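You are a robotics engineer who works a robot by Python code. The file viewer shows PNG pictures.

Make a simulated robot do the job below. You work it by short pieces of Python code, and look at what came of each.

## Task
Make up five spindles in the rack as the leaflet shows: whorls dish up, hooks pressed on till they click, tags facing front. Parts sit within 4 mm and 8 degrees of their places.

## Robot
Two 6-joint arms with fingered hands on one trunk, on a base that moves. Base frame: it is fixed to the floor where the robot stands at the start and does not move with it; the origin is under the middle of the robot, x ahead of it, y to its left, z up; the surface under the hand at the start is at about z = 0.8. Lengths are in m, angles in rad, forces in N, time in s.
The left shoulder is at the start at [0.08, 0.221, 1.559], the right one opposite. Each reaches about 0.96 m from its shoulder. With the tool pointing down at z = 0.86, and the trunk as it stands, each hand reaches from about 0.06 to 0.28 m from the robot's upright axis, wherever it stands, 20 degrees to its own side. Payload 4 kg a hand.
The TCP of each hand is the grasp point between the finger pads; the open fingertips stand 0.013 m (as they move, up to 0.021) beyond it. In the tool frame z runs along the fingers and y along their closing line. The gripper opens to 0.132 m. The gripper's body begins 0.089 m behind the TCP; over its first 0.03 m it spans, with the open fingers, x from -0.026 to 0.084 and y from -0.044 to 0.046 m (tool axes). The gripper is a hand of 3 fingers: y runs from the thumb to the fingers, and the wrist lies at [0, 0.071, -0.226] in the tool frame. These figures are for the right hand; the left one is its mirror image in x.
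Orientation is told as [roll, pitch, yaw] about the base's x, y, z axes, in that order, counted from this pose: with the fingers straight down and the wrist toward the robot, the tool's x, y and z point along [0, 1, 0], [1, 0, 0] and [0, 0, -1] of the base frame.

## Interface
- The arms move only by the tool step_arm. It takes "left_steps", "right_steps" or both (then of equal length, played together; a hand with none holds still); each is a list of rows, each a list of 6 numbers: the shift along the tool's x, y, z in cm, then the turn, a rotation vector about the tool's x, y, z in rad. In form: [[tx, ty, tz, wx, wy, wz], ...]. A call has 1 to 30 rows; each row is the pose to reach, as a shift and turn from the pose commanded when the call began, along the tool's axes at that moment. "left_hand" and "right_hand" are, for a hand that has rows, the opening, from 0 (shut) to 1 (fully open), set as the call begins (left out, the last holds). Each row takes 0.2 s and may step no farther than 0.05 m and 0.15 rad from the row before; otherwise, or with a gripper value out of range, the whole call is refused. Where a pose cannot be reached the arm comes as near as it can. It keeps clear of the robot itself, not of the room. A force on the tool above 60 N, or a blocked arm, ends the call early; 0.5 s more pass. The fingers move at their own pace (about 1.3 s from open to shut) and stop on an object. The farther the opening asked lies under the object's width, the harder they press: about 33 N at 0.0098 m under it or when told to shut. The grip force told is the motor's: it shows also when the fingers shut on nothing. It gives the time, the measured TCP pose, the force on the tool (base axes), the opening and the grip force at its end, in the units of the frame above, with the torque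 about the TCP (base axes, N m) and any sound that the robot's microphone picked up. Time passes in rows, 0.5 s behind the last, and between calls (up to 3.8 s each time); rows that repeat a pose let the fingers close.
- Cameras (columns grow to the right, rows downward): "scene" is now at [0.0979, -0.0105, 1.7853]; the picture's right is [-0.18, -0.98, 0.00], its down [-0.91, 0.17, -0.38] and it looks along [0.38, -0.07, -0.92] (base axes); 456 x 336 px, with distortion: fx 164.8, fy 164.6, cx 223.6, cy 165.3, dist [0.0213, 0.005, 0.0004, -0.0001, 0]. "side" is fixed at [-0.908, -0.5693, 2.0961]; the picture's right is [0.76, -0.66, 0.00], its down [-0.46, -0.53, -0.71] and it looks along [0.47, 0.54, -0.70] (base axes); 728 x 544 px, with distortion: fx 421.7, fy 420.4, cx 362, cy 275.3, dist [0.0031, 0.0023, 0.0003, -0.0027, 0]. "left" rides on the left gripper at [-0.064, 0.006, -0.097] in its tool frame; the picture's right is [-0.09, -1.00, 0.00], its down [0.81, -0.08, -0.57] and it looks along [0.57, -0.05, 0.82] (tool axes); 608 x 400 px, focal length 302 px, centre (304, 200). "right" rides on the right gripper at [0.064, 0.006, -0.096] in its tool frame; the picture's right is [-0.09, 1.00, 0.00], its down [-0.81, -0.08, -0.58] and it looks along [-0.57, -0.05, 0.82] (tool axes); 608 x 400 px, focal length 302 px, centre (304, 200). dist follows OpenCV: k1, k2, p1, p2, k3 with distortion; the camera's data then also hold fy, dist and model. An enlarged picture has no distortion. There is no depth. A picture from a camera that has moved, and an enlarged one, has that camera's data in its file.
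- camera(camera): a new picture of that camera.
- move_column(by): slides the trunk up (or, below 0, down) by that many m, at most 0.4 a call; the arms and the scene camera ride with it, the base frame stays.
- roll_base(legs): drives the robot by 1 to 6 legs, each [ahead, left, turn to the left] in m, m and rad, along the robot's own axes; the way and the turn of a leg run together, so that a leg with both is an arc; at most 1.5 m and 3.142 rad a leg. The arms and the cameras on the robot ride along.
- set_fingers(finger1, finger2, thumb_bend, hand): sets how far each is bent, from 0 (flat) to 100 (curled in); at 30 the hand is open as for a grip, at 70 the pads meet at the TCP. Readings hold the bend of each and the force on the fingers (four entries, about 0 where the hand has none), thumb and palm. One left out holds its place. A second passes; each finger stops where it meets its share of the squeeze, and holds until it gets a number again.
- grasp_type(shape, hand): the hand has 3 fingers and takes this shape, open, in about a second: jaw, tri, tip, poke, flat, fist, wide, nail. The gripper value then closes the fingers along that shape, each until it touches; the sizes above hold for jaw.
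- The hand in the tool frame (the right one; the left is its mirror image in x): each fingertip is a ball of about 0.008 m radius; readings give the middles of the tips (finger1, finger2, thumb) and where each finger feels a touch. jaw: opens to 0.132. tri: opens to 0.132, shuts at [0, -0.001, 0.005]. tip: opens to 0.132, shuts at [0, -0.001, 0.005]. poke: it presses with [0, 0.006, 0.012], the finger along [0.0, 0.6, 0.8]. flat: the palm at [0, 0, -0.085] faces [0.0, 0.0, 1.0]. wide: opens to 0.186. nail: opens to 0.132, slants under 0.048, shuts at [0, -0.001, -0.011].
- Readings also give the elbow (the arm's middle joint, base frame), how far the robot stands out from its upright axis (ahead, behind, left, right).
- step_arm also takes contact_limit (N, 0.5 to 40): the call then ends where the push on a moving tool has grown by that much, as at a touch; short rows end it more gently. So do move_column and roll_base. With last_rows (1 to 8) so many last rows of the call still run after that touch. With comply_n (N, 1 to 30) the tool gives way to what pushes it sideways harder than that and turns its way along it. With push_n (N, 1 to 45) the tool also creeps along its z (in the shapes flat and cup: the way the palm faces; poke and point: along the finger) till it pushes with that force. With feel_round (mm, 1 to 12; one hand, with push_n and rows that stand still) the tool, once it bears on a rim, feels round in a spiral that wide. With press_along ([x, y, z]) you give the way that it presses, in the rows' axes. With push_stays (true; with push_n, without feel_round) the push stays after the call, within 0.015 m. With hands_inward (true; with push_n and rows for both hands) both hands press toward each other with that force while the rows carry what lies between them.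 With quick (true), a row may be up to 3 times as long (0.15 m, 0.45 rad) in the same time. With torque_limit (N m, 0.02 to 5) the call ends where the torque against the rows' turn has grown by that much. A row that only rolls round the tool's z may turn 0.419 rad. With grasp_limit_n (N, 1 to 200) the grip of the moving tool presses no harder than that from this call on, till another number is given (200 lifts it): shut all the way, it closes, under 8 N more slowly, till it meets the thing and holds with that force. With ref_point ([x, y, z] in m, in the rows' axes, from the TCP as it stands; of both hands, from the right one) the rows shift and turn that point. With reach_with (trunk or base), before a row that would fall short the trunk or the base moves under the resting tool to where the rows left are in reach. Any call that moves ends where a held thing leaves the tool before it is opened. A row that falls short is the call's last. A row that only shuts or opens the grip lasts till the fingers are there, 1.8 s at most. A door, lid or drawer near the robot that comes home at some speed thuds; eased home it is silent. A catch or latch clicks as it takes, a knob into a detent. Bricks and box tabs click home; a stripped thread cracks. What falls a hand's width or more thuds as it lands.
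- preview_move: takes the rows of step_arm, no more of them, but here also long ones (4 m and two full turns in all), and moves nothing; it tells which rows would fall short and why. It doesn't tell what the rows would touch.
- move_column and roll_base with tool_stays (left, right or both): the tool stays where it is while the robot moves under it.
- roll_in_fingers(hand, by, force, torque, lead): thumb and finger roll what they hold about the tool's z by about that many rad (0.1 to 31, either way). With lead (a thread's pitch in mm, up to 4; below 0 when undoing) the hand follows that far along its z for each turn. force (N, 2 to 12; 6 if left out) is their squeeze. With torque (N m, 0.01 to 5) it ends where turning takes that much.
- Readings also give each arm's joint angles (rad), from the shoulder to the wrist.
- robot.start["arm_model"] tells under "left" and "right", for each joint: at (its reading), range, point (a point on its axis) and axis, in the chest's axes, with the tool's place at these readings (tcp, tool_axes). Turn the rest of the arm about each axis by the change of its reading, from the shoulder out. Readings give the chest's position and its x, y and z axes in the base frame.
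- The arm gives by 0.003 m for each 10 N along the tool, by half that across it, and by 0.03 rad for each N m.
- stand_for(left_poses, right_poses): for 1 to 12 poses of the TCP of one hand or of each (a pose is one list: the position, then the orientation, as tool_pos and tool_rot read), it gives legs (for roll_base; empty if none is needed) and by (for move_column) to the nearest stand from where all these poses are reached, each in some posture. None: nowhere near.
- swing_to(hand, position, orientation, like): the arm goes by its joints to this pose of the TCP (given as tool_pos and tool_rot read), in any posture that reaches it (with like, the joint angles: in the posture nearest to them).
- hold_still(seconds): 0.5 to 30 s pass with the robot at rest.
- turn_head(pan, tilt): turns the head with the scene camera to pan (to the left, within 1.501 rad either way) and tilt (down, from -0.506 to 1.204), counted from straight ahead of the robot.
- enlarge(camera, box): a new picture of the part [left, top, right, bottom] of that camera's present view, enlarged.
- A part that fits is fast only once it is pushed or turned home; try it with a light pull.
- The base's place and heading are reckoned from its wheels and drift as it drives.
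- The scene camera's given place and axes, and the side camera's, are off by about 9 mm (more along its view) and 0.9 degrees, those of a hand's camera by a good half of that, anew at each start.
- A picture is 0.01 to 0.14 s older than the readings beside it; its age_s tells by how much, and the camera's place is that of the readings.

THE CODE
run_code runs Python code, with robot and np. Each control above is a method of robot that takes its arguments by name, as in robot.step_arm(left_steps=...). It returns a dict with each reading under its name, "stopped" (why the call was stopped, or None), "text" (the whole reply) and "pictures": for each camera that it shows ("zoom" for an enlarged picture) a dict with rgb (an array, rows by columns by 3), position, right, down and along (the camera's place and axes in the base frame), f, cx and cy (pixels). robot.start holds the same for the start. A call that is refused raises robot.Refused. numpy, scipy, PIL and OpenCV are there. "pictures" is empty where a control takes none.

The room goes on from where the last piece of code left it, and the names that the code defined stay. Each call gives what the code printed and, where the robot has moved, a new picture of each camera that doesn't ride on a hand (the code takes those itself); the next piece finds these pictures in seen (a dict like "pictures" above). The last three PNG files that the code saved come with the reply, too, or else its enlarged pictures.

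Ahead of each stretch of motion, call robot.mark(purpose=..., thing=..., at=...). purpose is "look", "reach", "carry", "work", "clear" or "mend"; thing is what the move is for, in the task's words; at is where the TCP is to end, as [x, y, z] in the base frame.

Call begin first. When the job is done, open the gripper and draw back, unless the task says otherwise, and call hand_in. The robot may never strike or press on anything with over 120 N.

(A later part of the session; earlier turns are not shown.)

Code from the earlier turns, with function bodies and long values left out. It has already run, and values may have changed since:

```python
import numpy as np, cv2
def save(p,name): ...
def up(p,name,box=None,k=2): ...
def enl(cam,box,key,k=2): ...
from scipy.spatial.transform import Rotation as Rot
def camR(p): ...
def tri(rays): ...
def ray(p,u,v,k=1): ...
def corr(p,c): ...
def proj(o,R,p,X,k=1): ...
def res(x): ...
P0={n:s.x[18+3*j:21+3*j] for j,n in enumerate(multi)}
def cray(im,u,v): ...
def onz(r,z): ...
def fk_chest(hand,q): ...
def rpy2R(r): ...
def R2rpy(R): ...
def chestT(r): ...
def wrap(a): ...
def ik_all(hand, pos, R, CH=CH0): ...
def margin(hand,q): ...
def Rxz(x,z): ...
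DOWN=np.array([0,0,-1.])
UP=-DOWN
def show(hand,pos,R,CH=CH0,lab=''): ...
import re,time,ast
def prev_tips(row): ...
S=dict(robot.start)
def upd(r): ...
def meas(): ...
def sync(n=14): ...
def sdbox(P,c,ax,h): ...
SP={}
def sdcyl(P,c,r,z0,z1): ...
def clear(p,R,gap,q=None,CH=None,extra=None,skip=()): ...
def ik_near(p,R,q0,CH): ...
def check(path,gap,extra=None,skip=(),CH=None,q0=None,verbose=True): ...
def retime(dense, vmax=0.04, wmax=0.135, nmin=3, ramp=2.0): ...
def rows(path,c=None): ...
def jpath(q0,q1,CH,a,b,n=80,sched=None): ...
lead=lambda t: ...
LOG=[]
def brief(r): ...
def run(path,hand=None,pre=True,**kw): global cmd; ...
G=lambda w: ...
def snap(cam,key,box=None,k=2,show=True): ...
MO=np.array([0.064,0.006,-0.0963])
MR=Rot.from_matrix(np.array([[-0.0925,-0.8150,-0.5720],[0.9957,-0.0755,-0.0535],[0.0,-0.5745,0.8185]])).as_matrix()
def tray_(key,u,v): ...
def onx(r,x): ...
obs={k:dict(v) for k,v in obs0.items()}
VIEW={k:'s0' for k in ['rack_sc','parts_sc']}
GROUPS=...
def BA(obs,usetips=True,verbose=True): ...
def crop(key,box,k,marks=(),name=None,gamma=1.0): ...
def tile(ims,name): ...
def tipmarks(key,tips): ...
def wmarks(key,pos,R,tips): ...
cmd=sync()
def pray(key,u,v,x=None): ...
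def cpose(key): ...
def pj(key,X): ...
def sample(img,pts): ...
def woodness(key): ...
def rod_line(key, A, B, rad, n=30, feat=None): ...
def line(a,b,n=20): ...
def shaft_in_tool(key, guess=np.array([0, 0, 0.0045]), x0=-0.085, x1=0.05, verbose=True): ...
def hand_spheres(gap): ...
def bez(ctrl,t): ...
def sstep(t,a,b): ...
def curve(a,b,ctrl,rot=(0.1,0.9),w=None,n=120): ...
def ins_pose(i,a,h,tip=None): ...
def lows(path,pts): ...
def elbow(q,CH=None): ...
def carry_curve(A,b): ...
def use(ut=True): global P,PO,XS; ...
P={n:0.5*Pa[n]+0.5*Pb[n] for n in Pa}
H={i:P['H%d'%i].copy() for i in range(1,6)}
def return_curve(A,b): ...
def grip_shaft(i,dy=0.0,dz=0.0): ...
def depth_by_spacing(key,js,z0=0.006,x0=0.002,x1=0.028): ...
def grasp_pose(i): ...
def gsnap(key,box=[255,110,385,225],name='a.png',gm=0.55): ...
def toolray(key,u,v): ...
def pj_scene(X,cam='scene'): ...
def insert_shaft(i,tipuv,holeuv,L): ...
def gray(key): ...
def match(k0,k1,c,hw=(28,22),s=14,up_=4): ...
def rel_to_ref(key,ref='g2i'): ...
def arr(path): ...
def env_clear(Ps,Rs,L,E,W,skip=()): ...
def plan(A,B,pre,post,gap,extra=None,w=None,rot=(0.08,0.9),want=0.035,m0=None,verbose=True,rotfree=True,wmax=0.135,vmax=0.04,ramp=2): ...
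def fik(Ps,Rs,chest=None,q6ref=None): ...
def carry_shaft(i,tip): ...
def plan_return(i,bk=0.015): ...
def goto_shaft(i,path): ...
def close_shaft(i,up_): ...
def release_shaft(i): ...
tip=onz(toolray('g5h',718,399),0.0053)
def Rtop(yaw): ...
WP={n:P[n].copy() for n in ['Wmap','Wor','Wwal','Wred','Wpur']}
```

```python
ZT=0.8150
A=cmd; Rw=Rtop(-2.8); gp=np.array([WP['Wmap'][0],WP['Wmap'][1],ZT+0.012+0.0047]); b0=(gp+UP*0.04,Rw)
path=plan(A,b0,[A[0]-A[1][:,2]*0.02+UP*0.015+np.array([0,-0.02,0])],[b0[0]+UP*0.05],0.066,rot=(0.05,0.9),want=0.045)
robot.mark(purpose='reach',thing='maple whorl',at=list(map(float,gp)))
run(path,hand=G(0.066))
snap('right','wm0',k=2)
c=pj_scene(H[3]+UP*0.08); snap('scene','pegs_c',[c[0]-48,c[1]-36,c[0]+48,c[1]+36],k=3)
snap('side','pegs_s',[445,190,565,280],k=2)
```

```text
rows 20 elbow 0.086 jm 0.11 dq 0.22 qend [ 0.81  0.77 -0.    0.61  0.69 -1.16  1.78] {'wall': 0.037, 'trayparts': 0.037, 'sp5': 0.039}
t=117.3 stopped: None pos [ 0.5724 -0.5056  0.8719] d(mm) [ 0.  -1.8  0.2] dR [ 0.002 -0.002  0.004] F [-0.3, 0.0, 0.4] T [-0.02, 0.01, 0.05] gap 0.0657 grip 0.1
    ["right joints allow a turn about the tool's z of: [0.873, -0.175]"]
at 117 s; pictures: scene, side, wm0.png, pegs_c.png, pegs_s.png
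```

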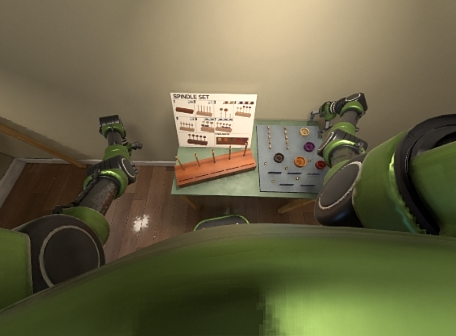

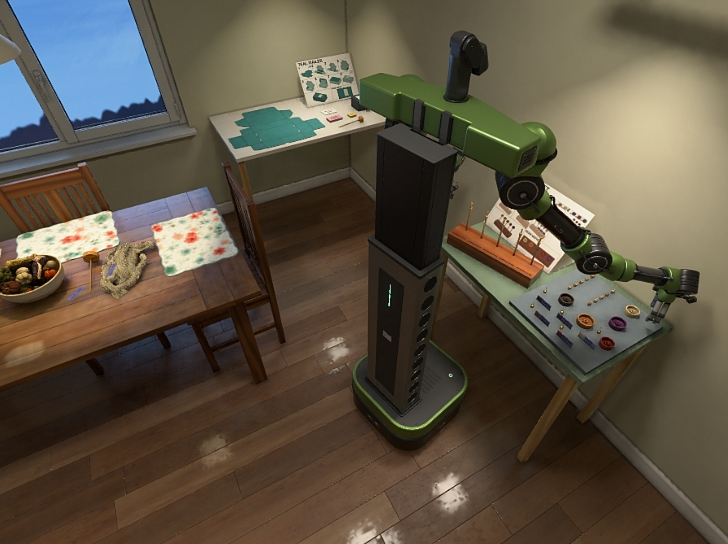

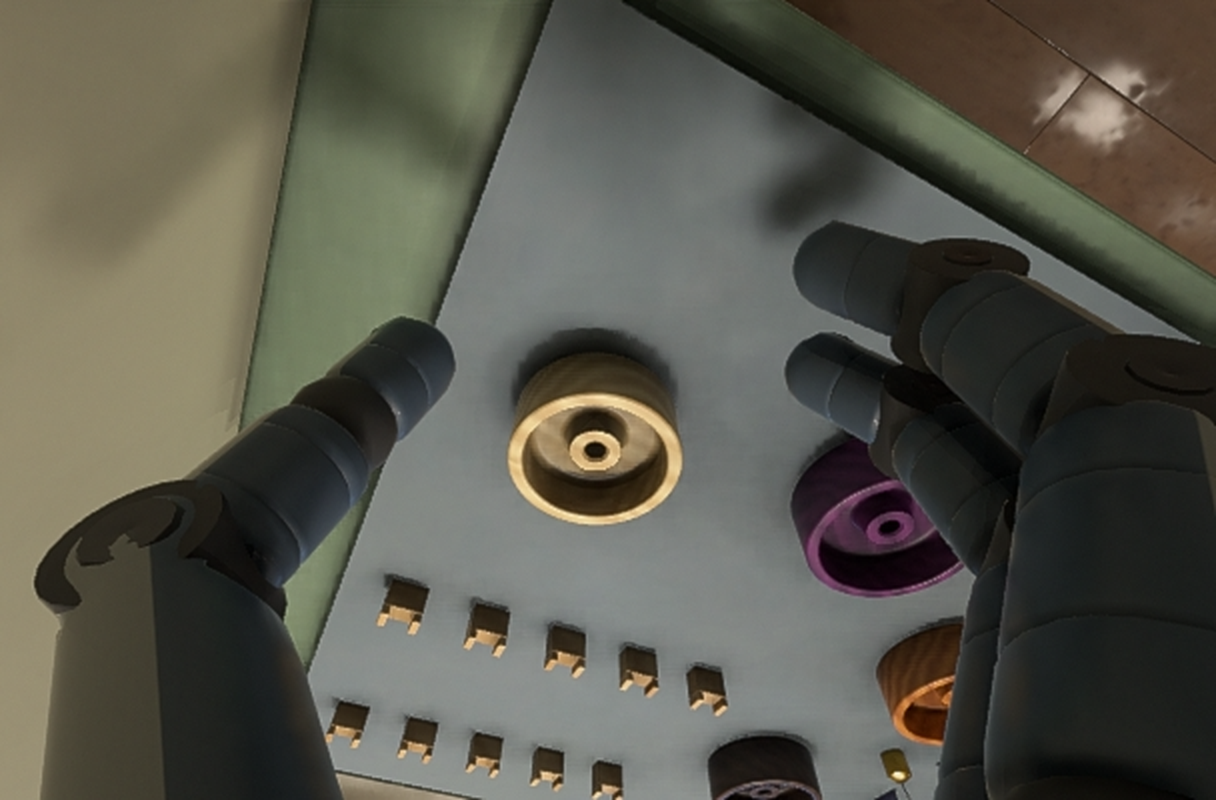

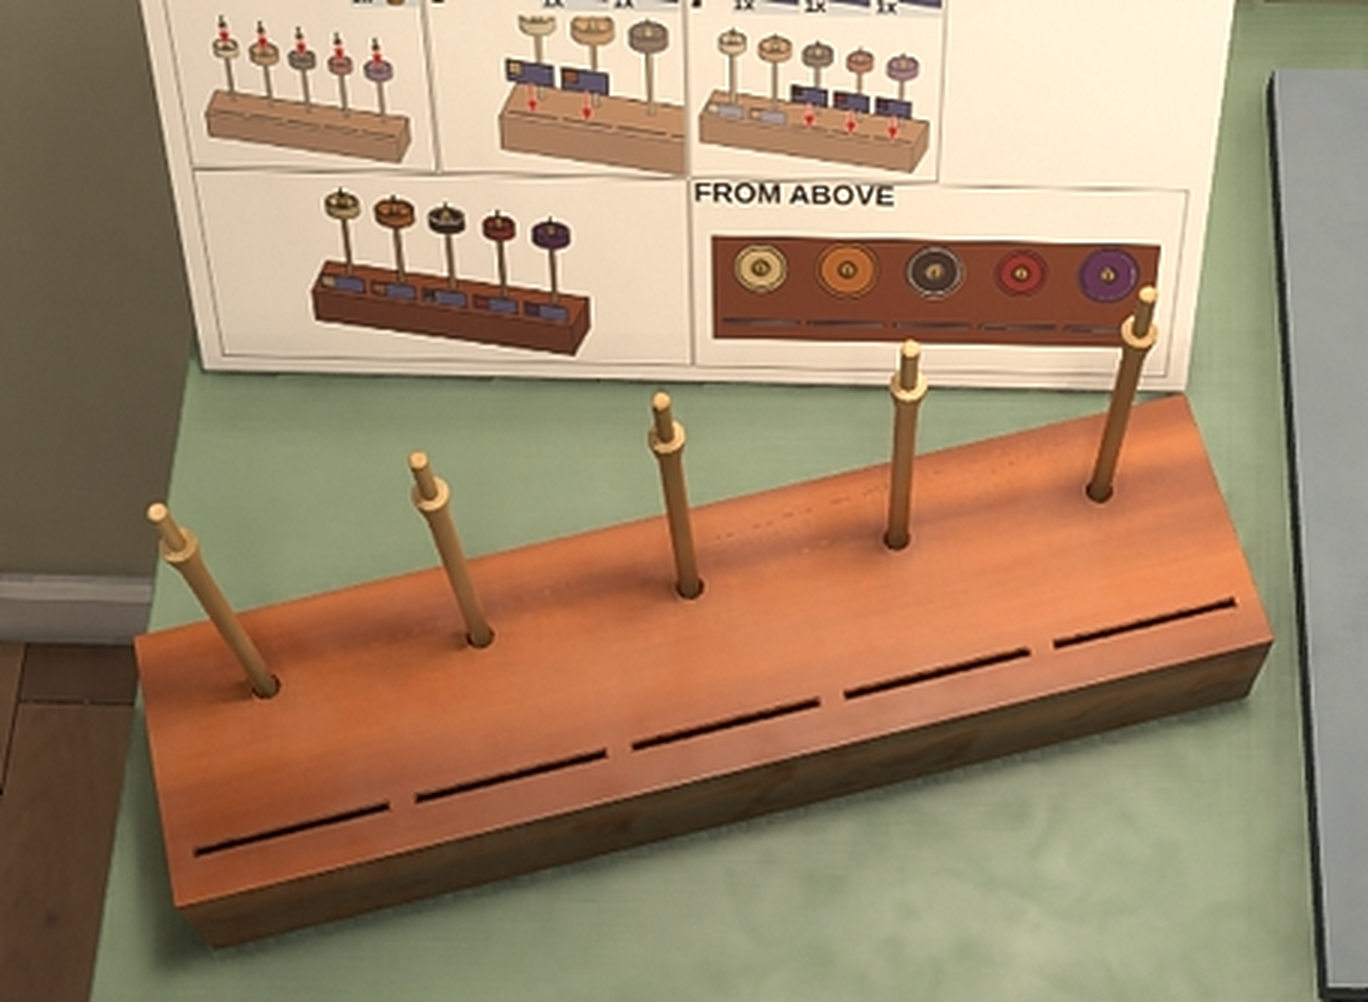

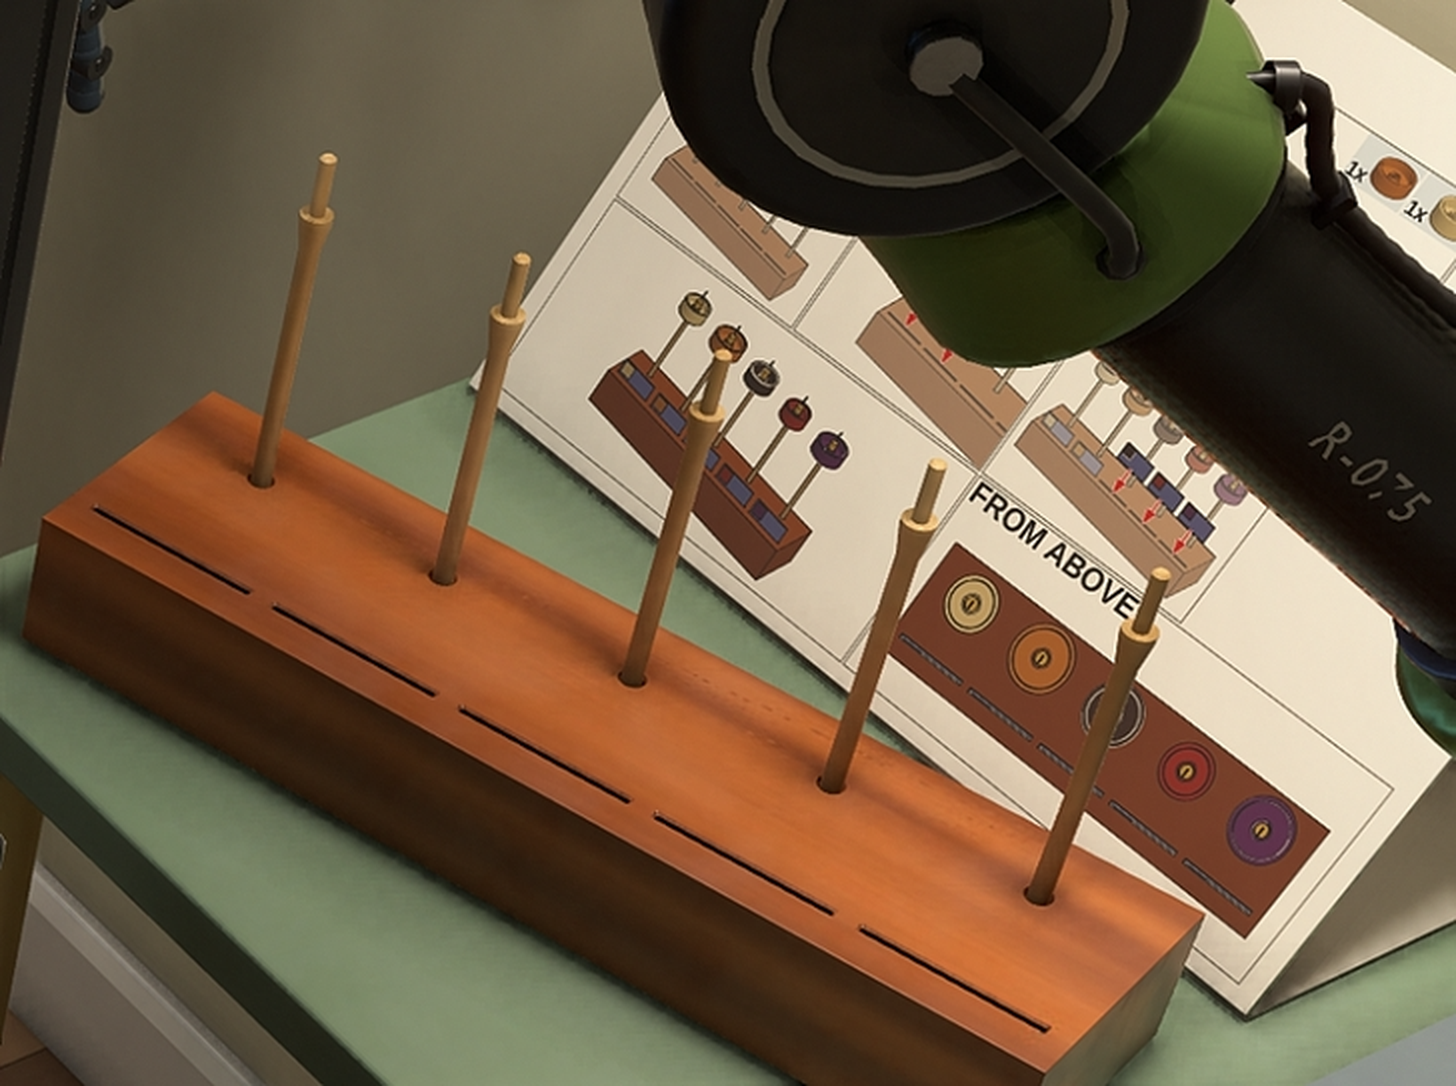

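```python
print('maple now',onz(pray('wm0',595,450),0.8323),'was',WP['Wmap'],'purple',onz(pray('wm0',890,528),0.8323),WP['Wpur'])
Ps,Rs=arr(path); L=hand_spheres(0.066)
for p_,R_ in path[-10:]:
    Pt=p_+L[:,:3]@R_.T; print(p_,'lowest',round((Pt[:,2]-L[:,3]).min(),3),'to whorl',round((sdcyl(Pt,WP['Wmap'],0.024,0.815,0.836)-L[:,3]).min(),3))
print(LOG[-1][0]['text'][-400:])
snap('side','tray_s2',[530,265,670,370],k=2)
snap('scene','tray_c2',[252,118,336,196],k=3)
```

```text
maple now [ 0.566  -0.4493  0.8323] was [ 0.5724 -0.5038  0.8323] purple [ 0.4657 -0.44    0.8323] [ 0.4654 -0.4412  0.8324]
[ 0.4963 -0.3371  0.9196] lowest 0.889 to whorl 0.139
[ 0.508  -0.3627  0.9177] lowest 0.888 to whorl 0.118
[ 0.5194 -0.3873  0.9157] lowest 0.888 to whorl 0.099
[ 0.5305 -0.4108  0.9134] lowest 0.888 to whorl 0.083
[ 0.5411 -0.4331  0.9106] lowest 0.887 to whorl 0.07
[ 0.5509 -0.4541  0.9071] lowest 0.887 to whorl 0.061
[ 0.5597 -0.4735  0.9022] lowest 0.885 to whorl 0.054
[ 0.5673 -0.4907  0.8946] lowest 0.881 to whorl 0.048
[ 0.5719 -0.5025  0.8805] lowest 0.867 to whorl 0.035
[ 0.5724 -0.5038  0.8717] lowest 0.859 to whorl 0.027
8, 1.784]
right_elbow: [0.2748, -0.2875, 1.1951]
right joints allow a turn about the tool's z of: [0.873, -0.175]
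trunk travel left (down, up): [-0.693, 0.147]
robot x, y, heading: [0.0002, 0.1411, 0.0]
stands out: [0.703, 0.29, 0.447, 0.733]
chest position: [0.0039, 0.1383, 1.4404]
chest axes: [[1.0, -0.0004, -0.0031], [0.0004, 1.0, 0.0008], [0.0031, -0.0008, 1.0]]
head pan, tilt: [-0.182, 1.175]
at 117 s; pictures: tray_s2.png, tray_c2.png
```

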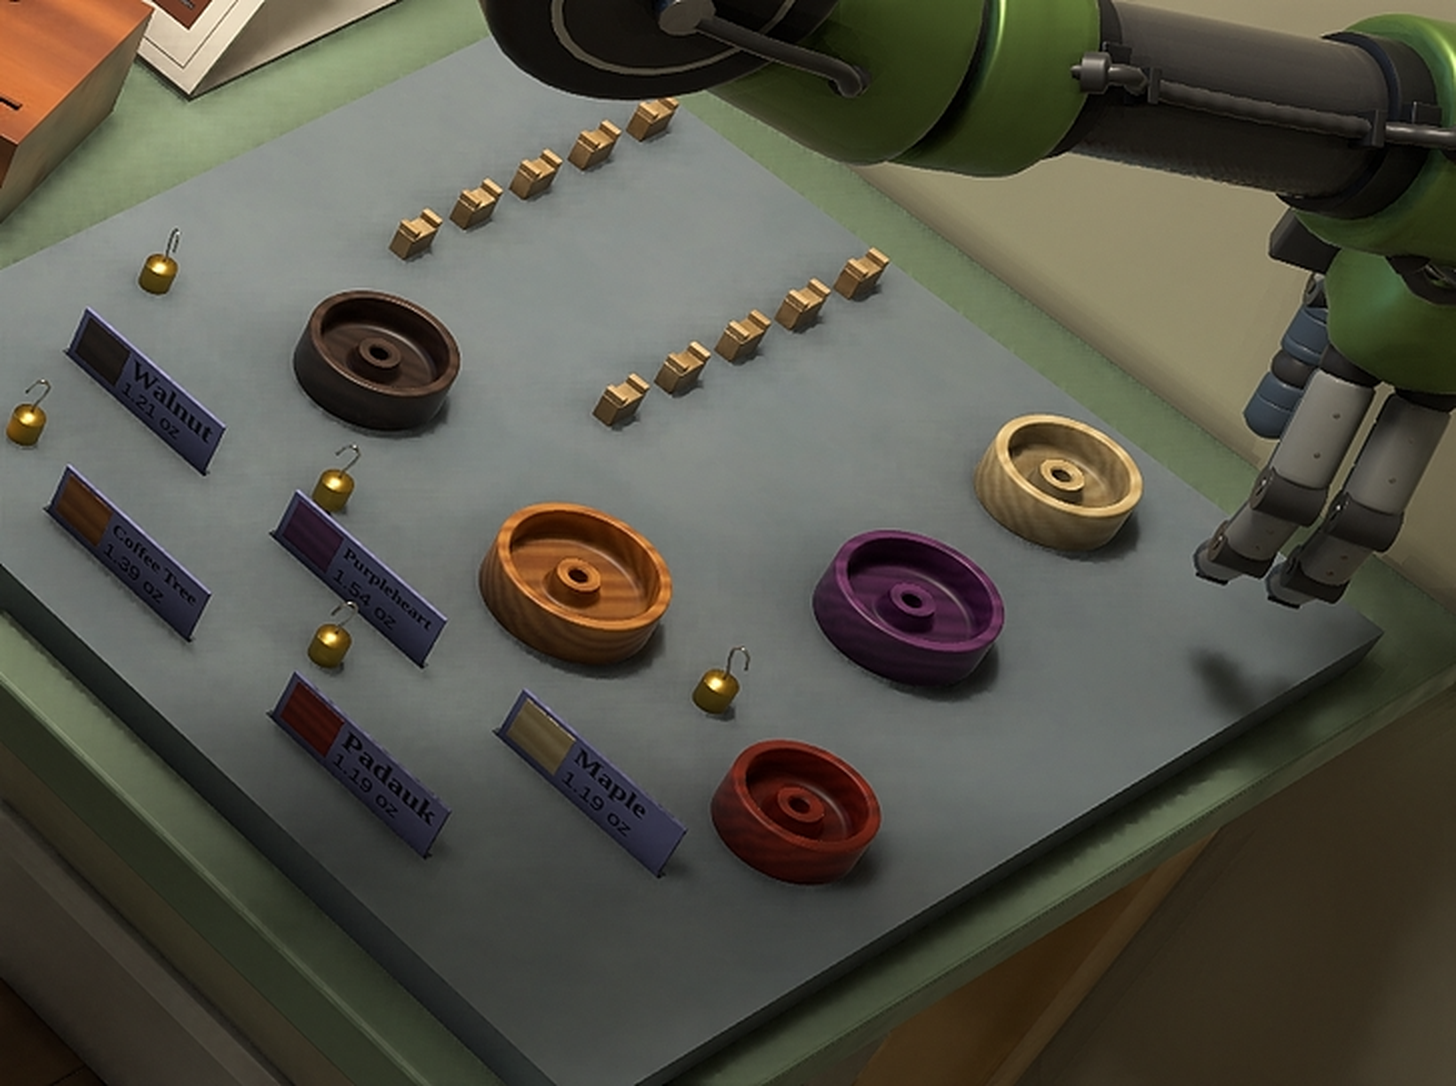

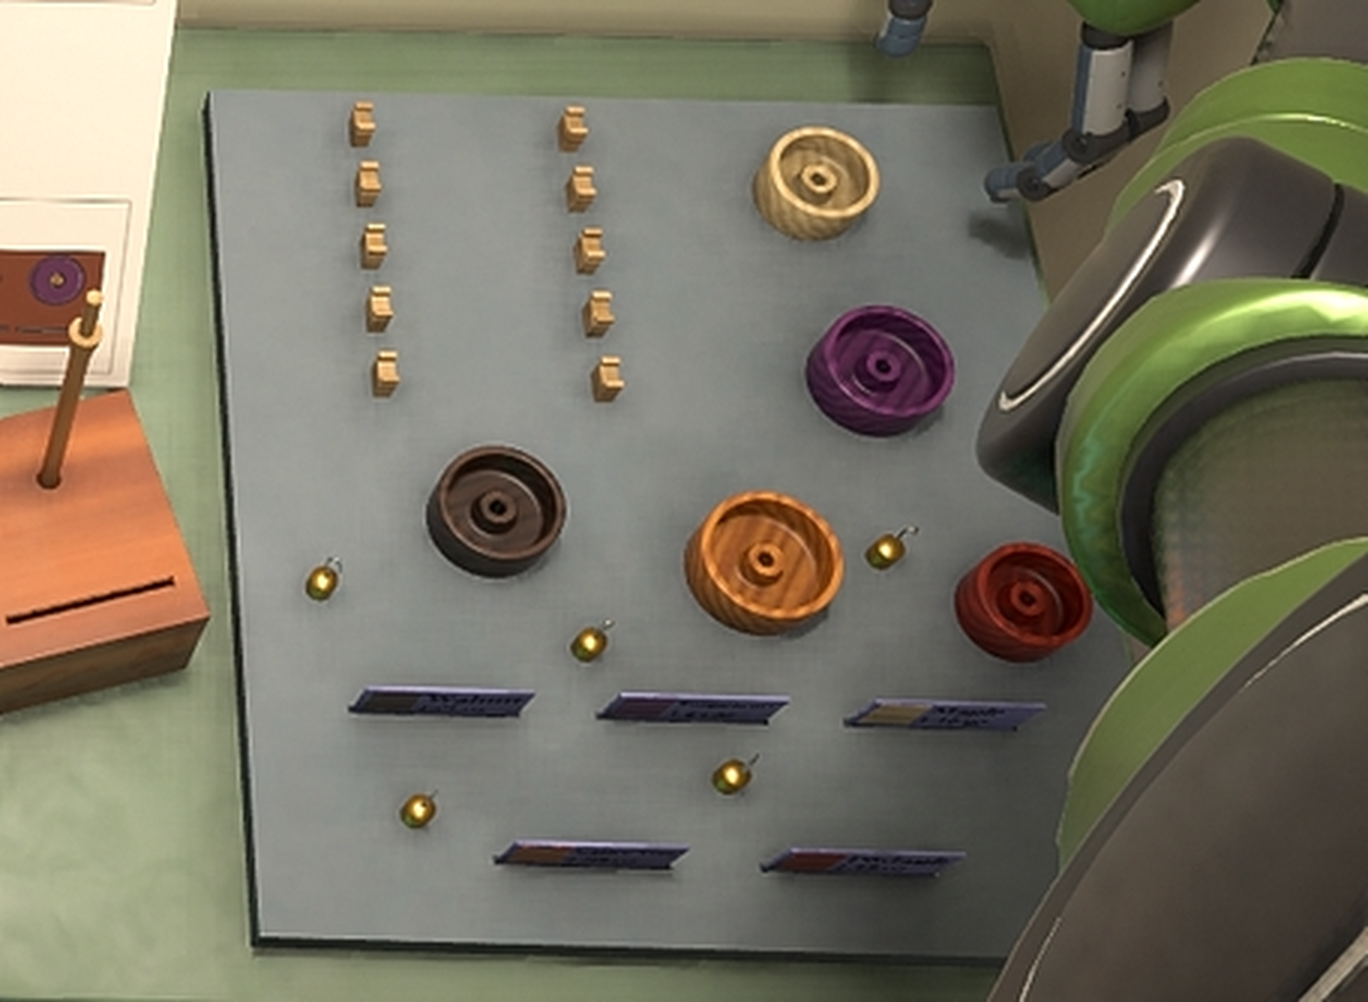

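```python
obs['wm0']=dict(Wpur=(890,528),Wmap2=(595,450))
obs['i2z']=dict(H2=(719,497),H1=(205,175)); obs['i3z']=dict(H3=(711,457),H2=(189,138)); obs['i4z']=dict(H4=(707,463),H3=(174,152)); obs['i5z']=dict(H5=(734,444),H4=(122,221))
obs['pegs_c']=dict(K1=(157,513),K2=(418,461),K3=(661,402),K4=(910,349),K5=(1148,294),B1=(178,544),B2=(431,494),B3=(666,437),B4=(909,386),B5=(1138,330),H1=(265,687),H2=(480,638),H3=(690,589),H4=(896,541),H5=(1099,493),cBL=(135,637),cFL=(175,906),cFR=(1274,641),cBR=(1183,394))
obs['pegs_s']=dict(K1=(329,158),K2=(521,259),K3=(723,355),K4=(937,465),K5=(1160,573),B1=(316,215),B2=(507,316),B3=(707,413),B4=(919,523),B5=(1140,633),H1=(261,481),H2=(443,578),H3=(633,679),H4=(831,786),H5=(1039,897))
obs['tray_s2']=dict(Wwal=(379,353),Wor=(578,576),Wpur=(912,601),Wred=(801,805),Wmap2=(1064,474),trayBR=(1383,632))
obs['tray_c2']=dict(Wwal=(497,509),Wor=(766,559),Wpur=(883,366),Wred=(1026,597),Wmap2=(819,179),trayBL=(208,91))
VIEW.update(wm0='h4',i2z='h5',i3z='h6',i4z='h7',i5z='h8',pegs_c='s4',tray_c2='s4',pegs_s='side',tray_s2='side')
GROUPS[3].append('Wmap2')
P0.update(P)
t0=time.time()
xa,Pa,POa=BA(obs,False,True); print(MR@xa[12:15]); xb,Pb,POb=BA(obs,True,False); print(MR@xb[12:15],time.time()-t0)
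for Pq in (Pa,Pb):
    print([np.round((Pq['K%d'%i]-Pq['H%d'%i])*1000,1) for i in range(1,6)],[round((Pq['B%d'%i]-Pq['H%d'%i])[2],4) for i in range(1,6)])
    print({n:Pq[n] for n in ['H1','H5','Wmap2','trayBL']})
```

```text
cost 81.25818243859305
[[-0.0001  0.0053 -0.0028  0.0087 -0.0011  0.0023]
 [-0.0033  0.0064  0.0046 -0.0036 -0.0065  0.0032]
 [-0.0023  0.0043  0.002  -0.0037 -0.0061  0.0089]]
['h0', 'h1', 'h2', 'h2b', 'h3', 'h4', 'h5', 'h6', 'h7', 'h8', 's0', 's1', 's2', 's3', 's4']
[[ 0.0003 -0.0006  0.0006  0.0055 -0.0002  0.0002]
 [ 0.0001  0.0002 -0.0005  0.0005 -0.0005 -0.0002]
 [ 0.0001  0.0004 -0.      0.     -0.0003 -0.0009]
 [ 0.0003  0.0001  0.      0.0001 -0.0007 -0.    ]
 [-0.0001  0.0003  0.0009  0.0014  0.0002 -0.0003]
 [ 0.     -0.0002  0.0001 -0.0002 -0.0001  0.0005]
 [-0.0001 -0.0003 -0.0003 -0.0008  0.0004 -0.0005]
 [ 0.      0.0001  0.0002  0.0005 -0.0001 -0.0002]
 [-0.0003  0.      0.0001  0.0002  0.0004  0.0006]
 [ 0.0001 -0.0005 -0.0004 -0.0012  0.0002 -0.0008]
 [-0.0001 -0.0001  0.0003  0.0002  0.0001 -0.0006]
 [ 0.     -0.     -0.0001 -0.0001 -0.0002  0.0002]
 [ 0.0001 -0.     -0.0001  0.     -0.     -0.    ]
 [ 0.      0.     -0.      0.0003 -0.     -0.0002]
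 [-0.0002  0.0001 -0.0001 -0.0005 -0.0002  0.0005]]
drift [-0.      0.0009 -0.0004]
[('gMapA', 'parts_sc', array([3.2, 0.2])), ('tip', 'v1z', array([14.9, 13. ])), ('tip', 'v1z', array([15.2, 17.1])), ('tip', 'v1z', array([-13.5,  28.8]))]
sd hand [0.0006 0.0005 0.0011 0.0016 0.0017 0.0018]
[-0.0044 -0.0027 -0.0008]
[-0.0052 -0.0024 -0.0015] 23.638065099716187
[array([  1.9,   1.6, 147.5]), array([ -0.7,   0.1, 147.1]), array([  0.9,   1.6, 147.1]), array([  0.1,  -0. , 146.2]), array([ -0. ,   0.3, 147.1])] [np.float64(0.1217), np.float64(0.1219), np.float64(0.1215), np.float64(0.1214), np.float64(0.1204)]
{'H1': array([0.4423, 0.2759, 0.8618]), 'H5': array([ 0.4652, -0.0524,  0.8616]), 'Wmap2': array([ 0.566 , -0.4495,  0.8326]), 'trayBL': array([ 0.6783, -0.1874,  0.8157])}
[array([  1.8,   1.7, 147.2]), array([ -0.8,   0.1, 146.8]), array([  0.8,   1.7, 146.9]), array([  0. ,   0.1, 146. ]), array([ -0.1,   0.4, 146.8])] [np.float64(0.1215), np.float64(0.1217), np.float64(0.1214), np.float64(0.1212), np.float64(0.1203)]
{'H1': array([0.442 , 0.275 , 0.8619]), 'H5': array([ 0.4649, -0.0526,  0.8618]), 'Wmap2': array([ 0.5656, -0.4489,  0.8331]), 'trayBL': array([ 0.6776, -0.1874,  0.8162])}
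at 117 s; pictures: none, as the robot has not moved
```

```python
XS=0.6*xa+0.4*xb; P={n:0.6*Pa[n]+0.4*Pb[n] for n in Pa}; H={i:P['H%d'%i].copy() for i in range(1,6)}; ZR=0.8618; ZT=0.8159
KT={i:P['K%d'%i].copy() for i in range(1,6)}
hub=onz(pray('wm0',595,450),0.8328); print(hub)
Rw=Rtop(-2.8); YOFF=-0.0015
gp=np.array([hub[0],hub[1],ZT+0.012+0.0047])-Rw[:,1]*YOFF
A=cmd; path=retime(curve(A,(gp,Rw),[gp+UP*0.042,gp+UP*0.035]),vmax=0.018,ramp=1.5)
robot.mark(purpose='reach',thing='maple whorl',at=list(map(float,gp)))
run(path)
snap('right','wm1',k=2)
```

```text
[ 0.5657 -0.4493  0.8328]
t=119.0 stopped: None pos [ 0.5639 -0.4493  0.8329] d(mm) [-0.4  0.5  0.3] dR [0.002 0.001 0.004] F [0.6, -0.1, 0.6] T [0.0, 0.0, 0.04] gap 0.0657 grip 0.0
    ["right joints allow a turn about the tool's z of: [0.873, -0.524]"]
at 119 s; pictures: scene, side, wm1.png
```

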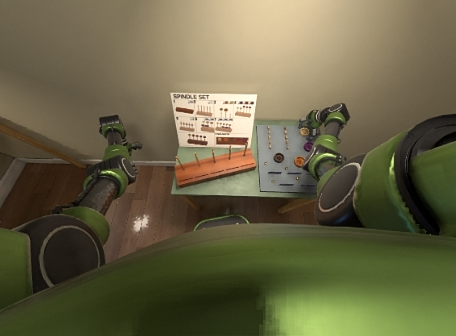

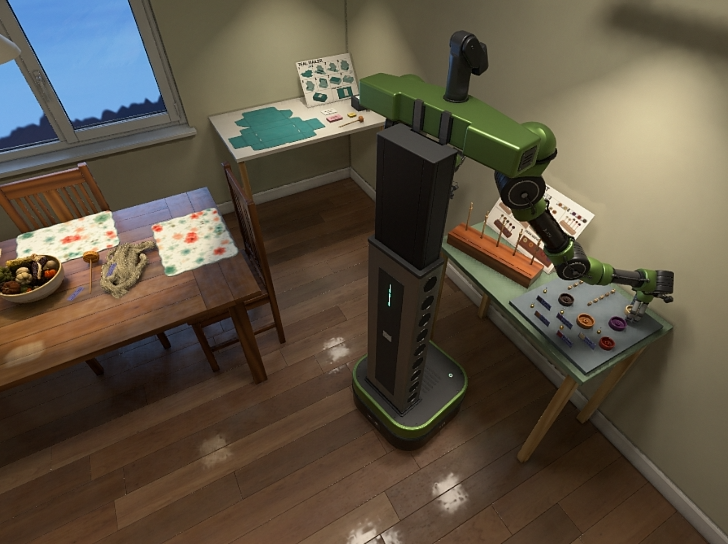

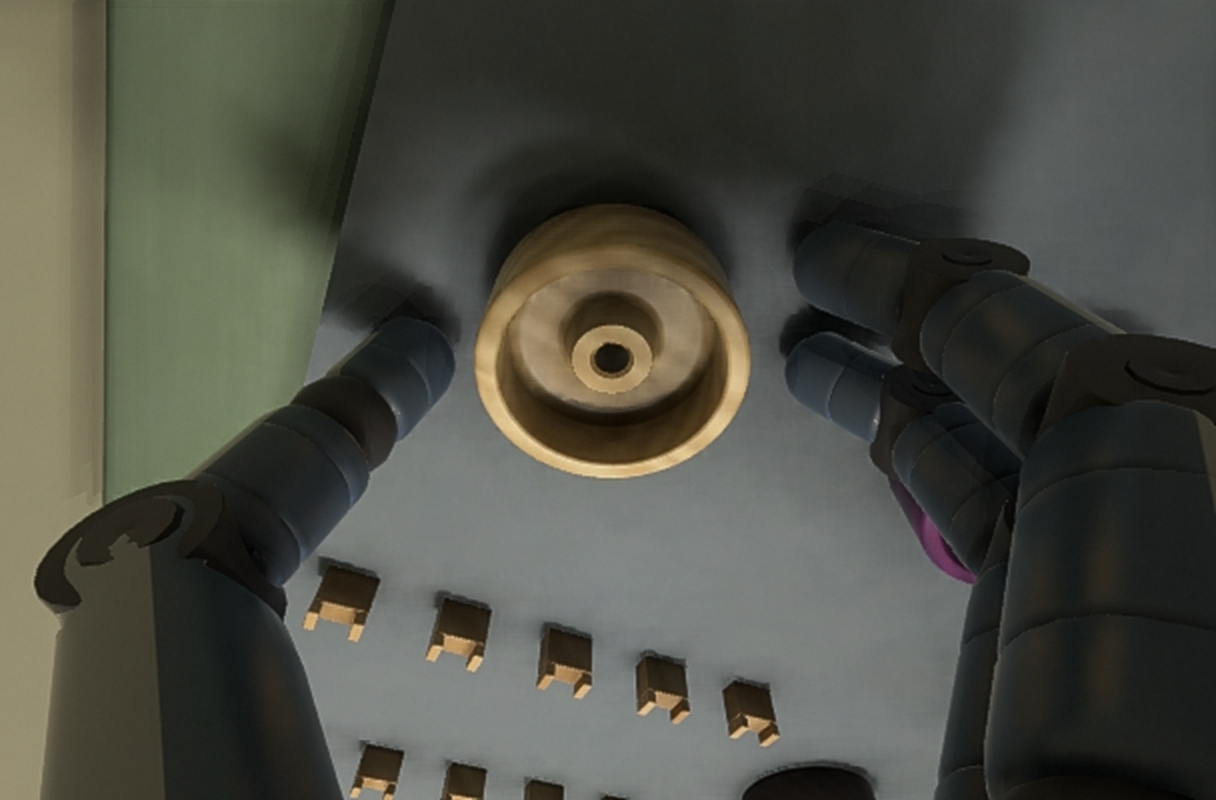

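```python
b=(cmd[0]-Rw[:,1]*0.0015,Rw)
r=run([b]*3,hand=0.0,grasp_limit_n=10); print(S['right_fingertips'],S['right_finger forces'],r.get('right_touch'))
WB=[204,95,414,245]
snap('right','wm2',WB,k=2)
```

```text
t=120.2 stopped: None pos [ 0.5657 -0.4487  0.8337] d(mm) [-0.   0.6  1.1] dR [0.001 0.    0.004] F [-0.6, 0.4, 1.5] T [0.05, 0.03, 0.0] gap 0.0436 grip 6.3
    ["right joints allow a turn about the tool's z of: [0.873, -0.524]"]
[[0.0116, 0.0298, 0.0051], [-0.0121, 0.0316, 0.0059], [0.0005, -0.0313, 0.0028]] [1.6, 1.8, 0.1, 0.1, 2.6, 0.0] [[0.0097, 0.0236, 0.0053], [-0.01, 0.0273, 0.01], [-0.0003, -0.0241, 0.0045]]
at 120 s; pictures: scene, side, wm2.png
```

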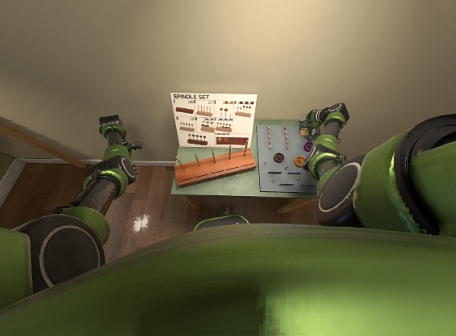

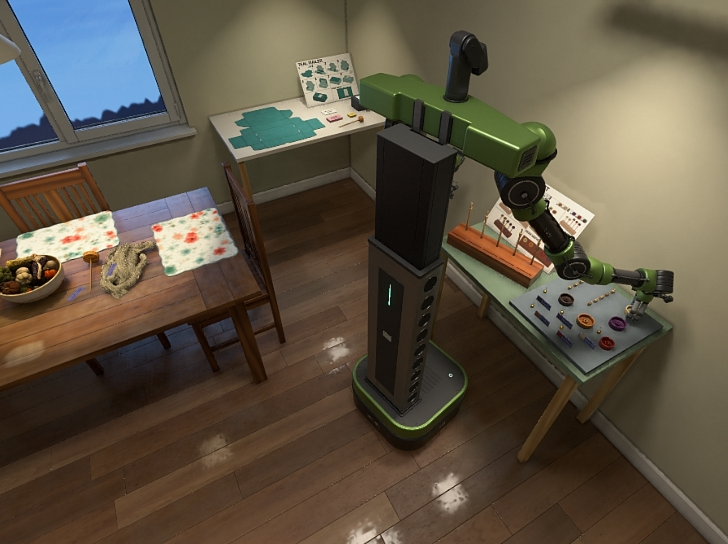

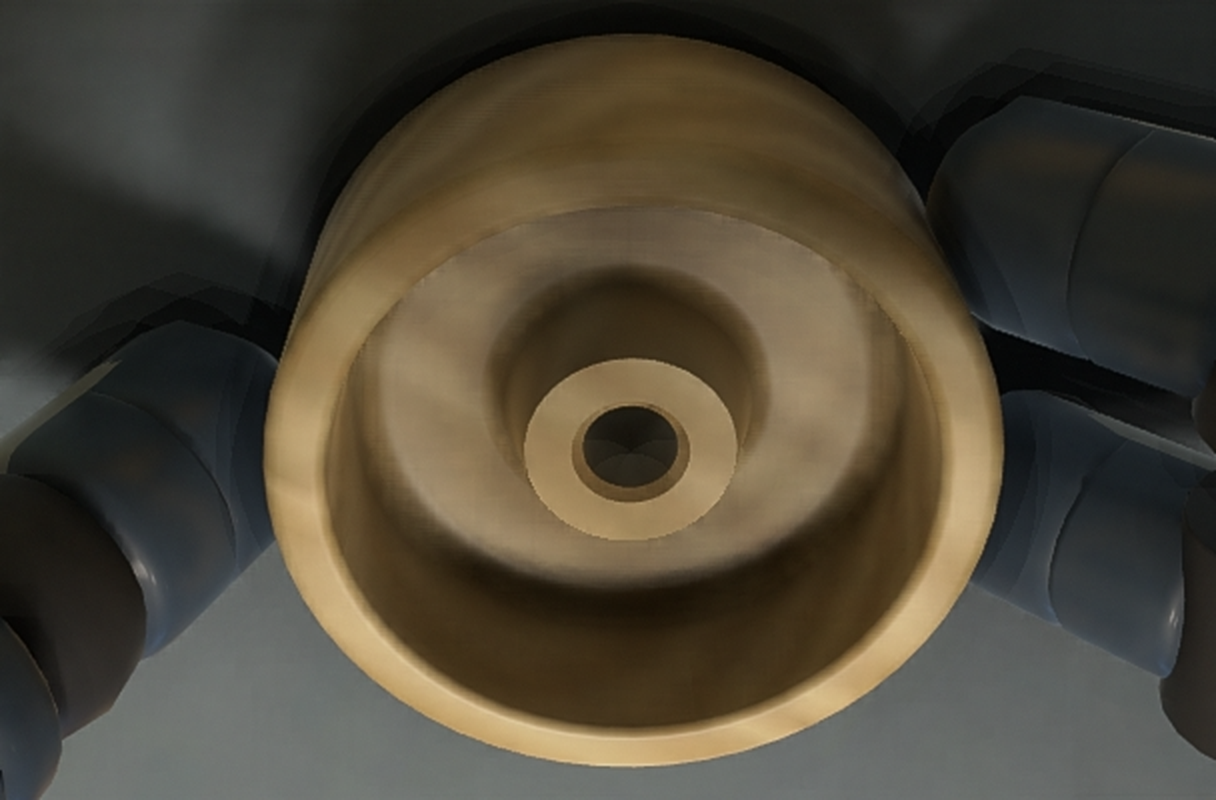

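```python
def whorl_sph(Rw_,zb=0.0165):
    return np.array([((Rw_-0.01)*np.cos(a),(Rw_-0.01)*np.sin(a),zb-0.01,0.012) for a in np.linspace(0,2*np.pi,8,endpoint=False)])
WY={1:-1.7,2:-1.9,3:-2.1,4:-2.25,5:-2.4}; WR={1:0.0235,2:0.029,3:0.027,4:0.0235,5:0.028}; WN={1:'maple',2:'coffee tree',3:'walnut',4:'padauk',5:'purpleheart'}
ZW0=0.9833; ZK=1.0088
def carry_whorl(i,hub_t,zb):
    A=cmd; R=Rtop(WY[i]); fin=np.array([KT[i][0],KT[i][1],ZK+0.008+zb])-R@np.array([hub_t[0],hub_t[1],0]); b=(fin-R[:,0]*(WR[i]+0.007),R)
    path=plan(A,b,[A[0]+UP*0.05,A[0]+UP*0.12],[b[0]-R[:,0]*0.03+UP*0.02],0.05,extra=whorl_sph(WR[i],zb),rot=(0.1,0.9),want=0.04,vmax=0.045)
    robot.mark(purpose='carry',thing=WN[i]+' whorl',at=list(map(float,fin+DOWN*0.0335)))
    r=run(path); print(S['right_fingertips'],S['right_finger forces'],r.get('right_touch'))
    snap('right','wp%d'%i,k=2,show=False); snap('right','wp%dz'%i,[170,20,450,240],k=2)
    c=pj_scene(KT[i]); snap('scene','wp%dc'%i,[c[0]-38,c[1]-28,c[0]+38,c[1]+28],k=3)
hub_t=onz(toolray('wm2',631,452),0.0); print(hub_t)
carry_whorl(1,hub_t,0.0165)
```

```text
[-0.0003  0.0007  0.    ]
rows 22 elbow 0.138 jm 0.12 dq 0.18 qend [-0.73  0.28  0.    1.91  0.43 -1.62  2.58] {'wall': 0.053, 'leaf': 0.046, 'trayparts': 0.037, 'sp1': 0.025, 'sp2': 0.038, 'sp3': 0.044, 'sp4': 0.043, 'sp5': 0.039}
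t=125.9 stopped: None pos [0.4134 0.2828 1.0334] d(mm) [-0.7  1.   0.1] dR [-0.005  0.004 -0.003] F [0.0, -0.3, -1.4] T [-0.03, 0.0, 0.02] gap 0.0436 grip 10.1
    ["right joints allow a turn about the tool's z of: [0.349, -0.698]"]
[[0.0116, 0.0298, 0.0051], [-0.0123, 0.0295, 0.0048], [0.0005, -0.0308, 0.0042]] [4.8, 4.5, 0.0, 0.1, 9.2, 0.0] [[0.0093, 0.0239, 0.0045], [-0.0091, 0.0242, 0.0059], [-0.0004, -0.0245, 0.0043]]
at 126 s; pictures: scene, side, wp1z.png, wp1c.png
```

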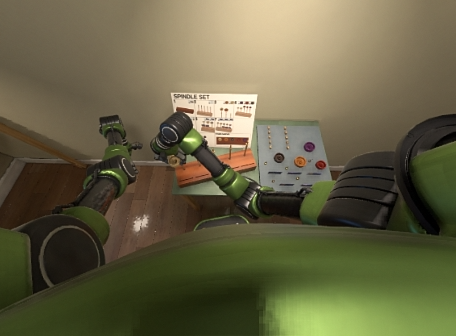

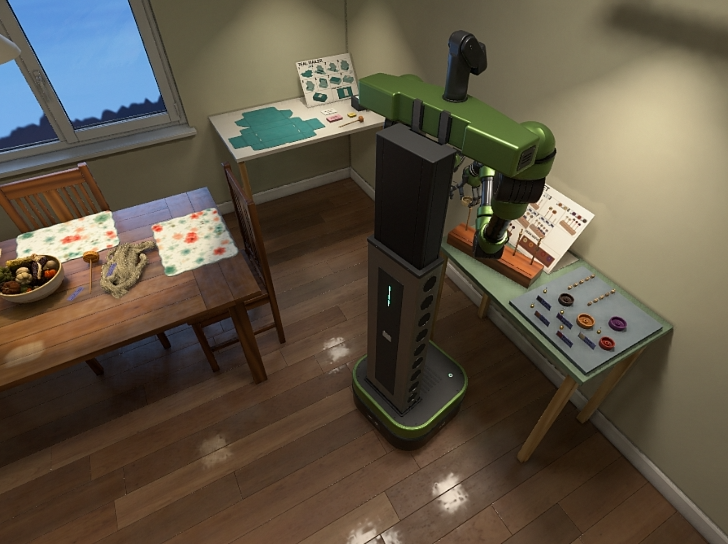

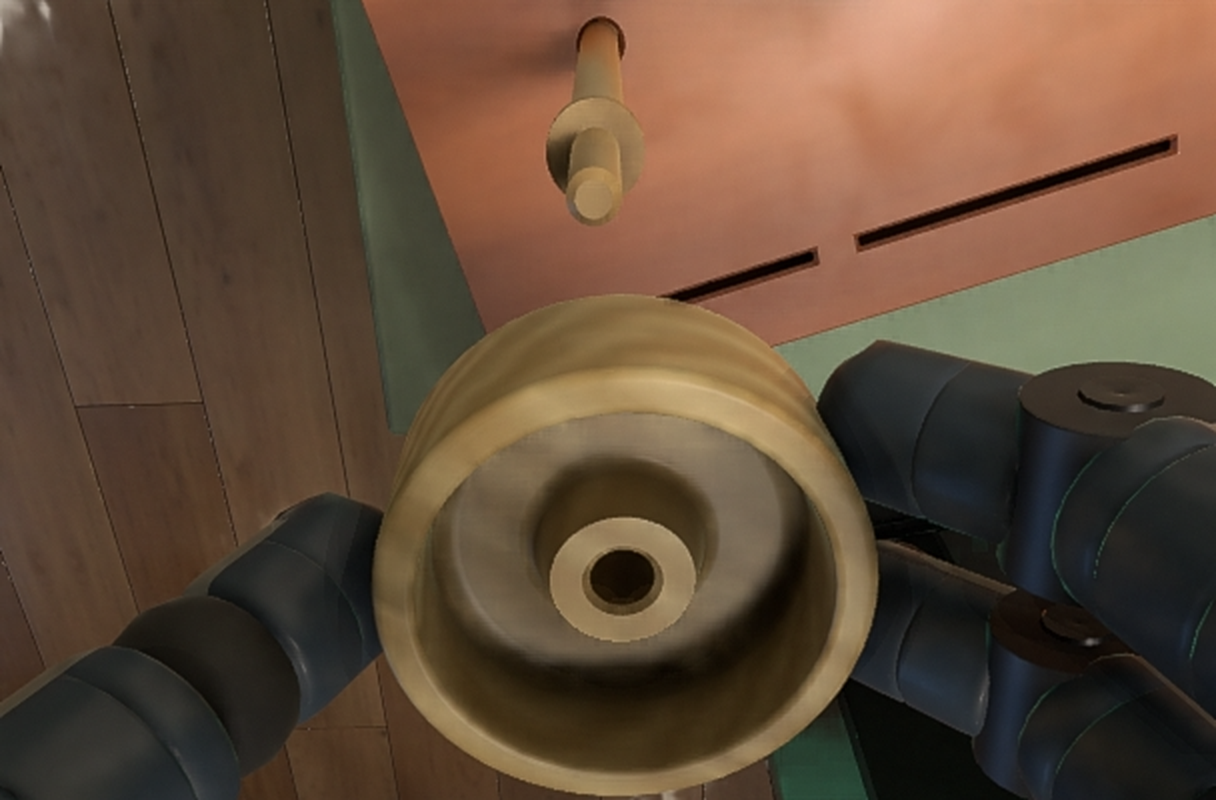

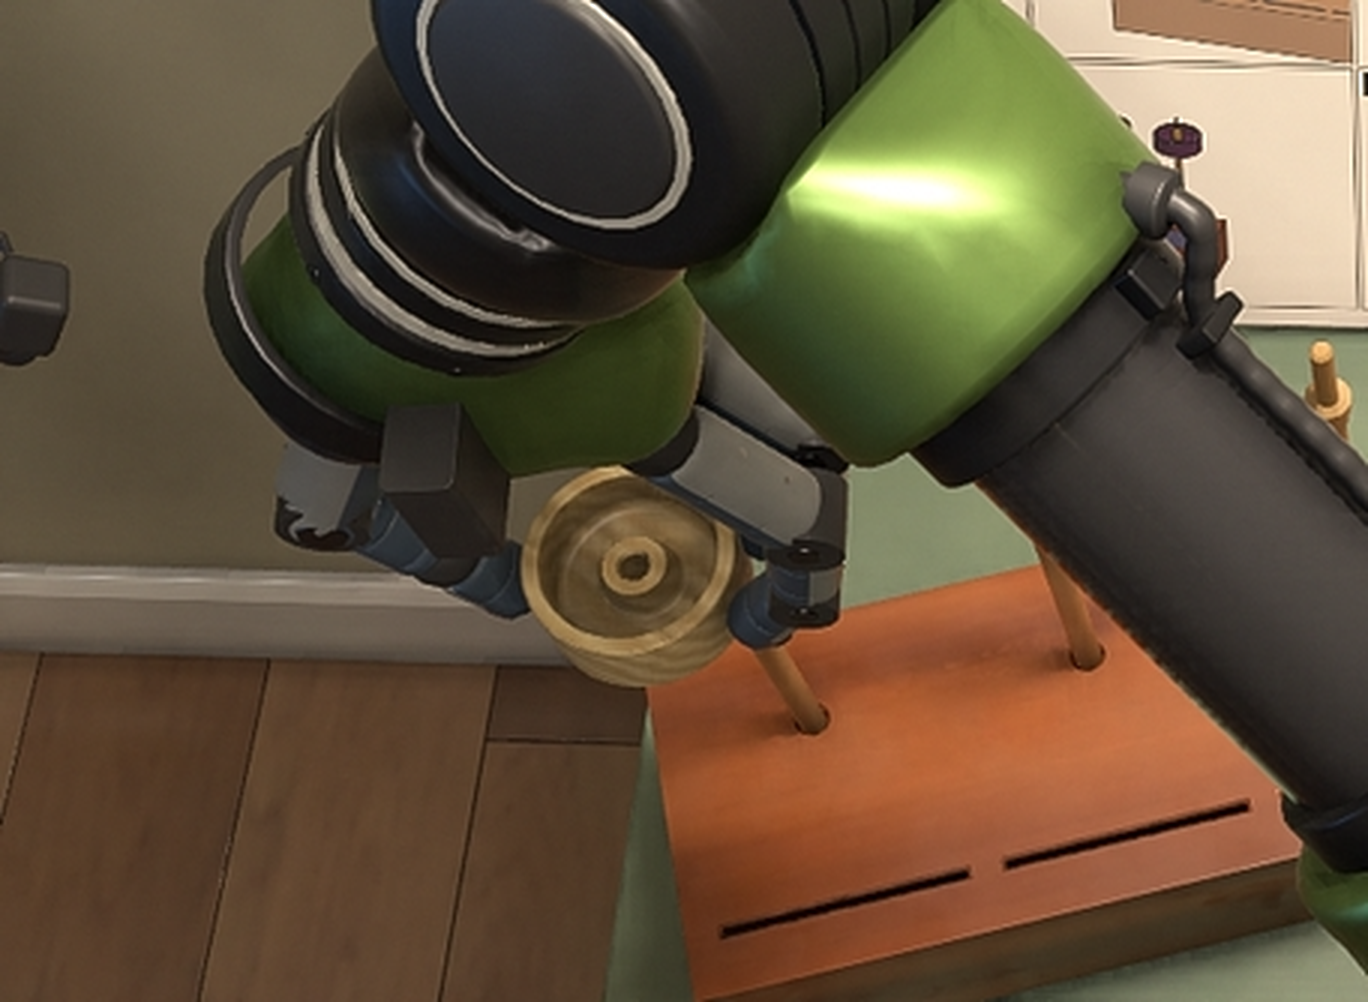

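```python
snap('right','wm3',WB,k=2)
def cam_tool():
    c=XS[12:18]; return MO+MR@c[:3],MR@Rot.from_rotvec(c[3:]).as_matrix()
def tool_of(key):
    o,R=cam_tool(); oc,Rc=cpose(key); Rw=Rc@R.T; return oc-Rw@o,Rw
pt,Rt=tool_of('wp1z'); print('tool by cam',pt,'cmd',cmd[0])
pegw=onz(pray('wp1z',593,199),ZK); print('peg',pegw,KT[1],'in tool',Rt.T@(pegw-pt))
hubw=tri([pray('wp1z',623,581),pray('wp1c',632,565)]); print('hub',hubw,Rt.T@(hubw-pt),onz(toolray('wp1z',623,581),0))
print('hole',onz(pray('wp1z',601,41),ZR),onz(pray('wp1c',811,718),ZR),H[1], 'H2',onz(pray('wp1c',1087,657),ZR),H[2])
print('shoulder',onz(pray('wp1z',596,148),ZW0))
```

```text
tool by cam [0.413  0.2837 1.0338] cmd [0.4141 0.2818 1.0333]
peg [0.4442 0.2782 1.0088] [0.444  0.2772 1.0092] in tool [0.0317 0.0012 0.0249]
hub [0.4135 0.2826 1.0354] [ 0.0007  0.001  -0.0016] [-0.0003  0.001   0.    ]
hole [0.4424 0.2758 0.8618] [0.4431 0.2759 0.8618] [0.4422 0.2756 0.8618] H2 [0.4477 0.1937 0.8618] [0.4481 0.1935 0.8617]
shoulder [0.4443 0.2776 0.9833]
at 126 s; pictures: wm3.png
```

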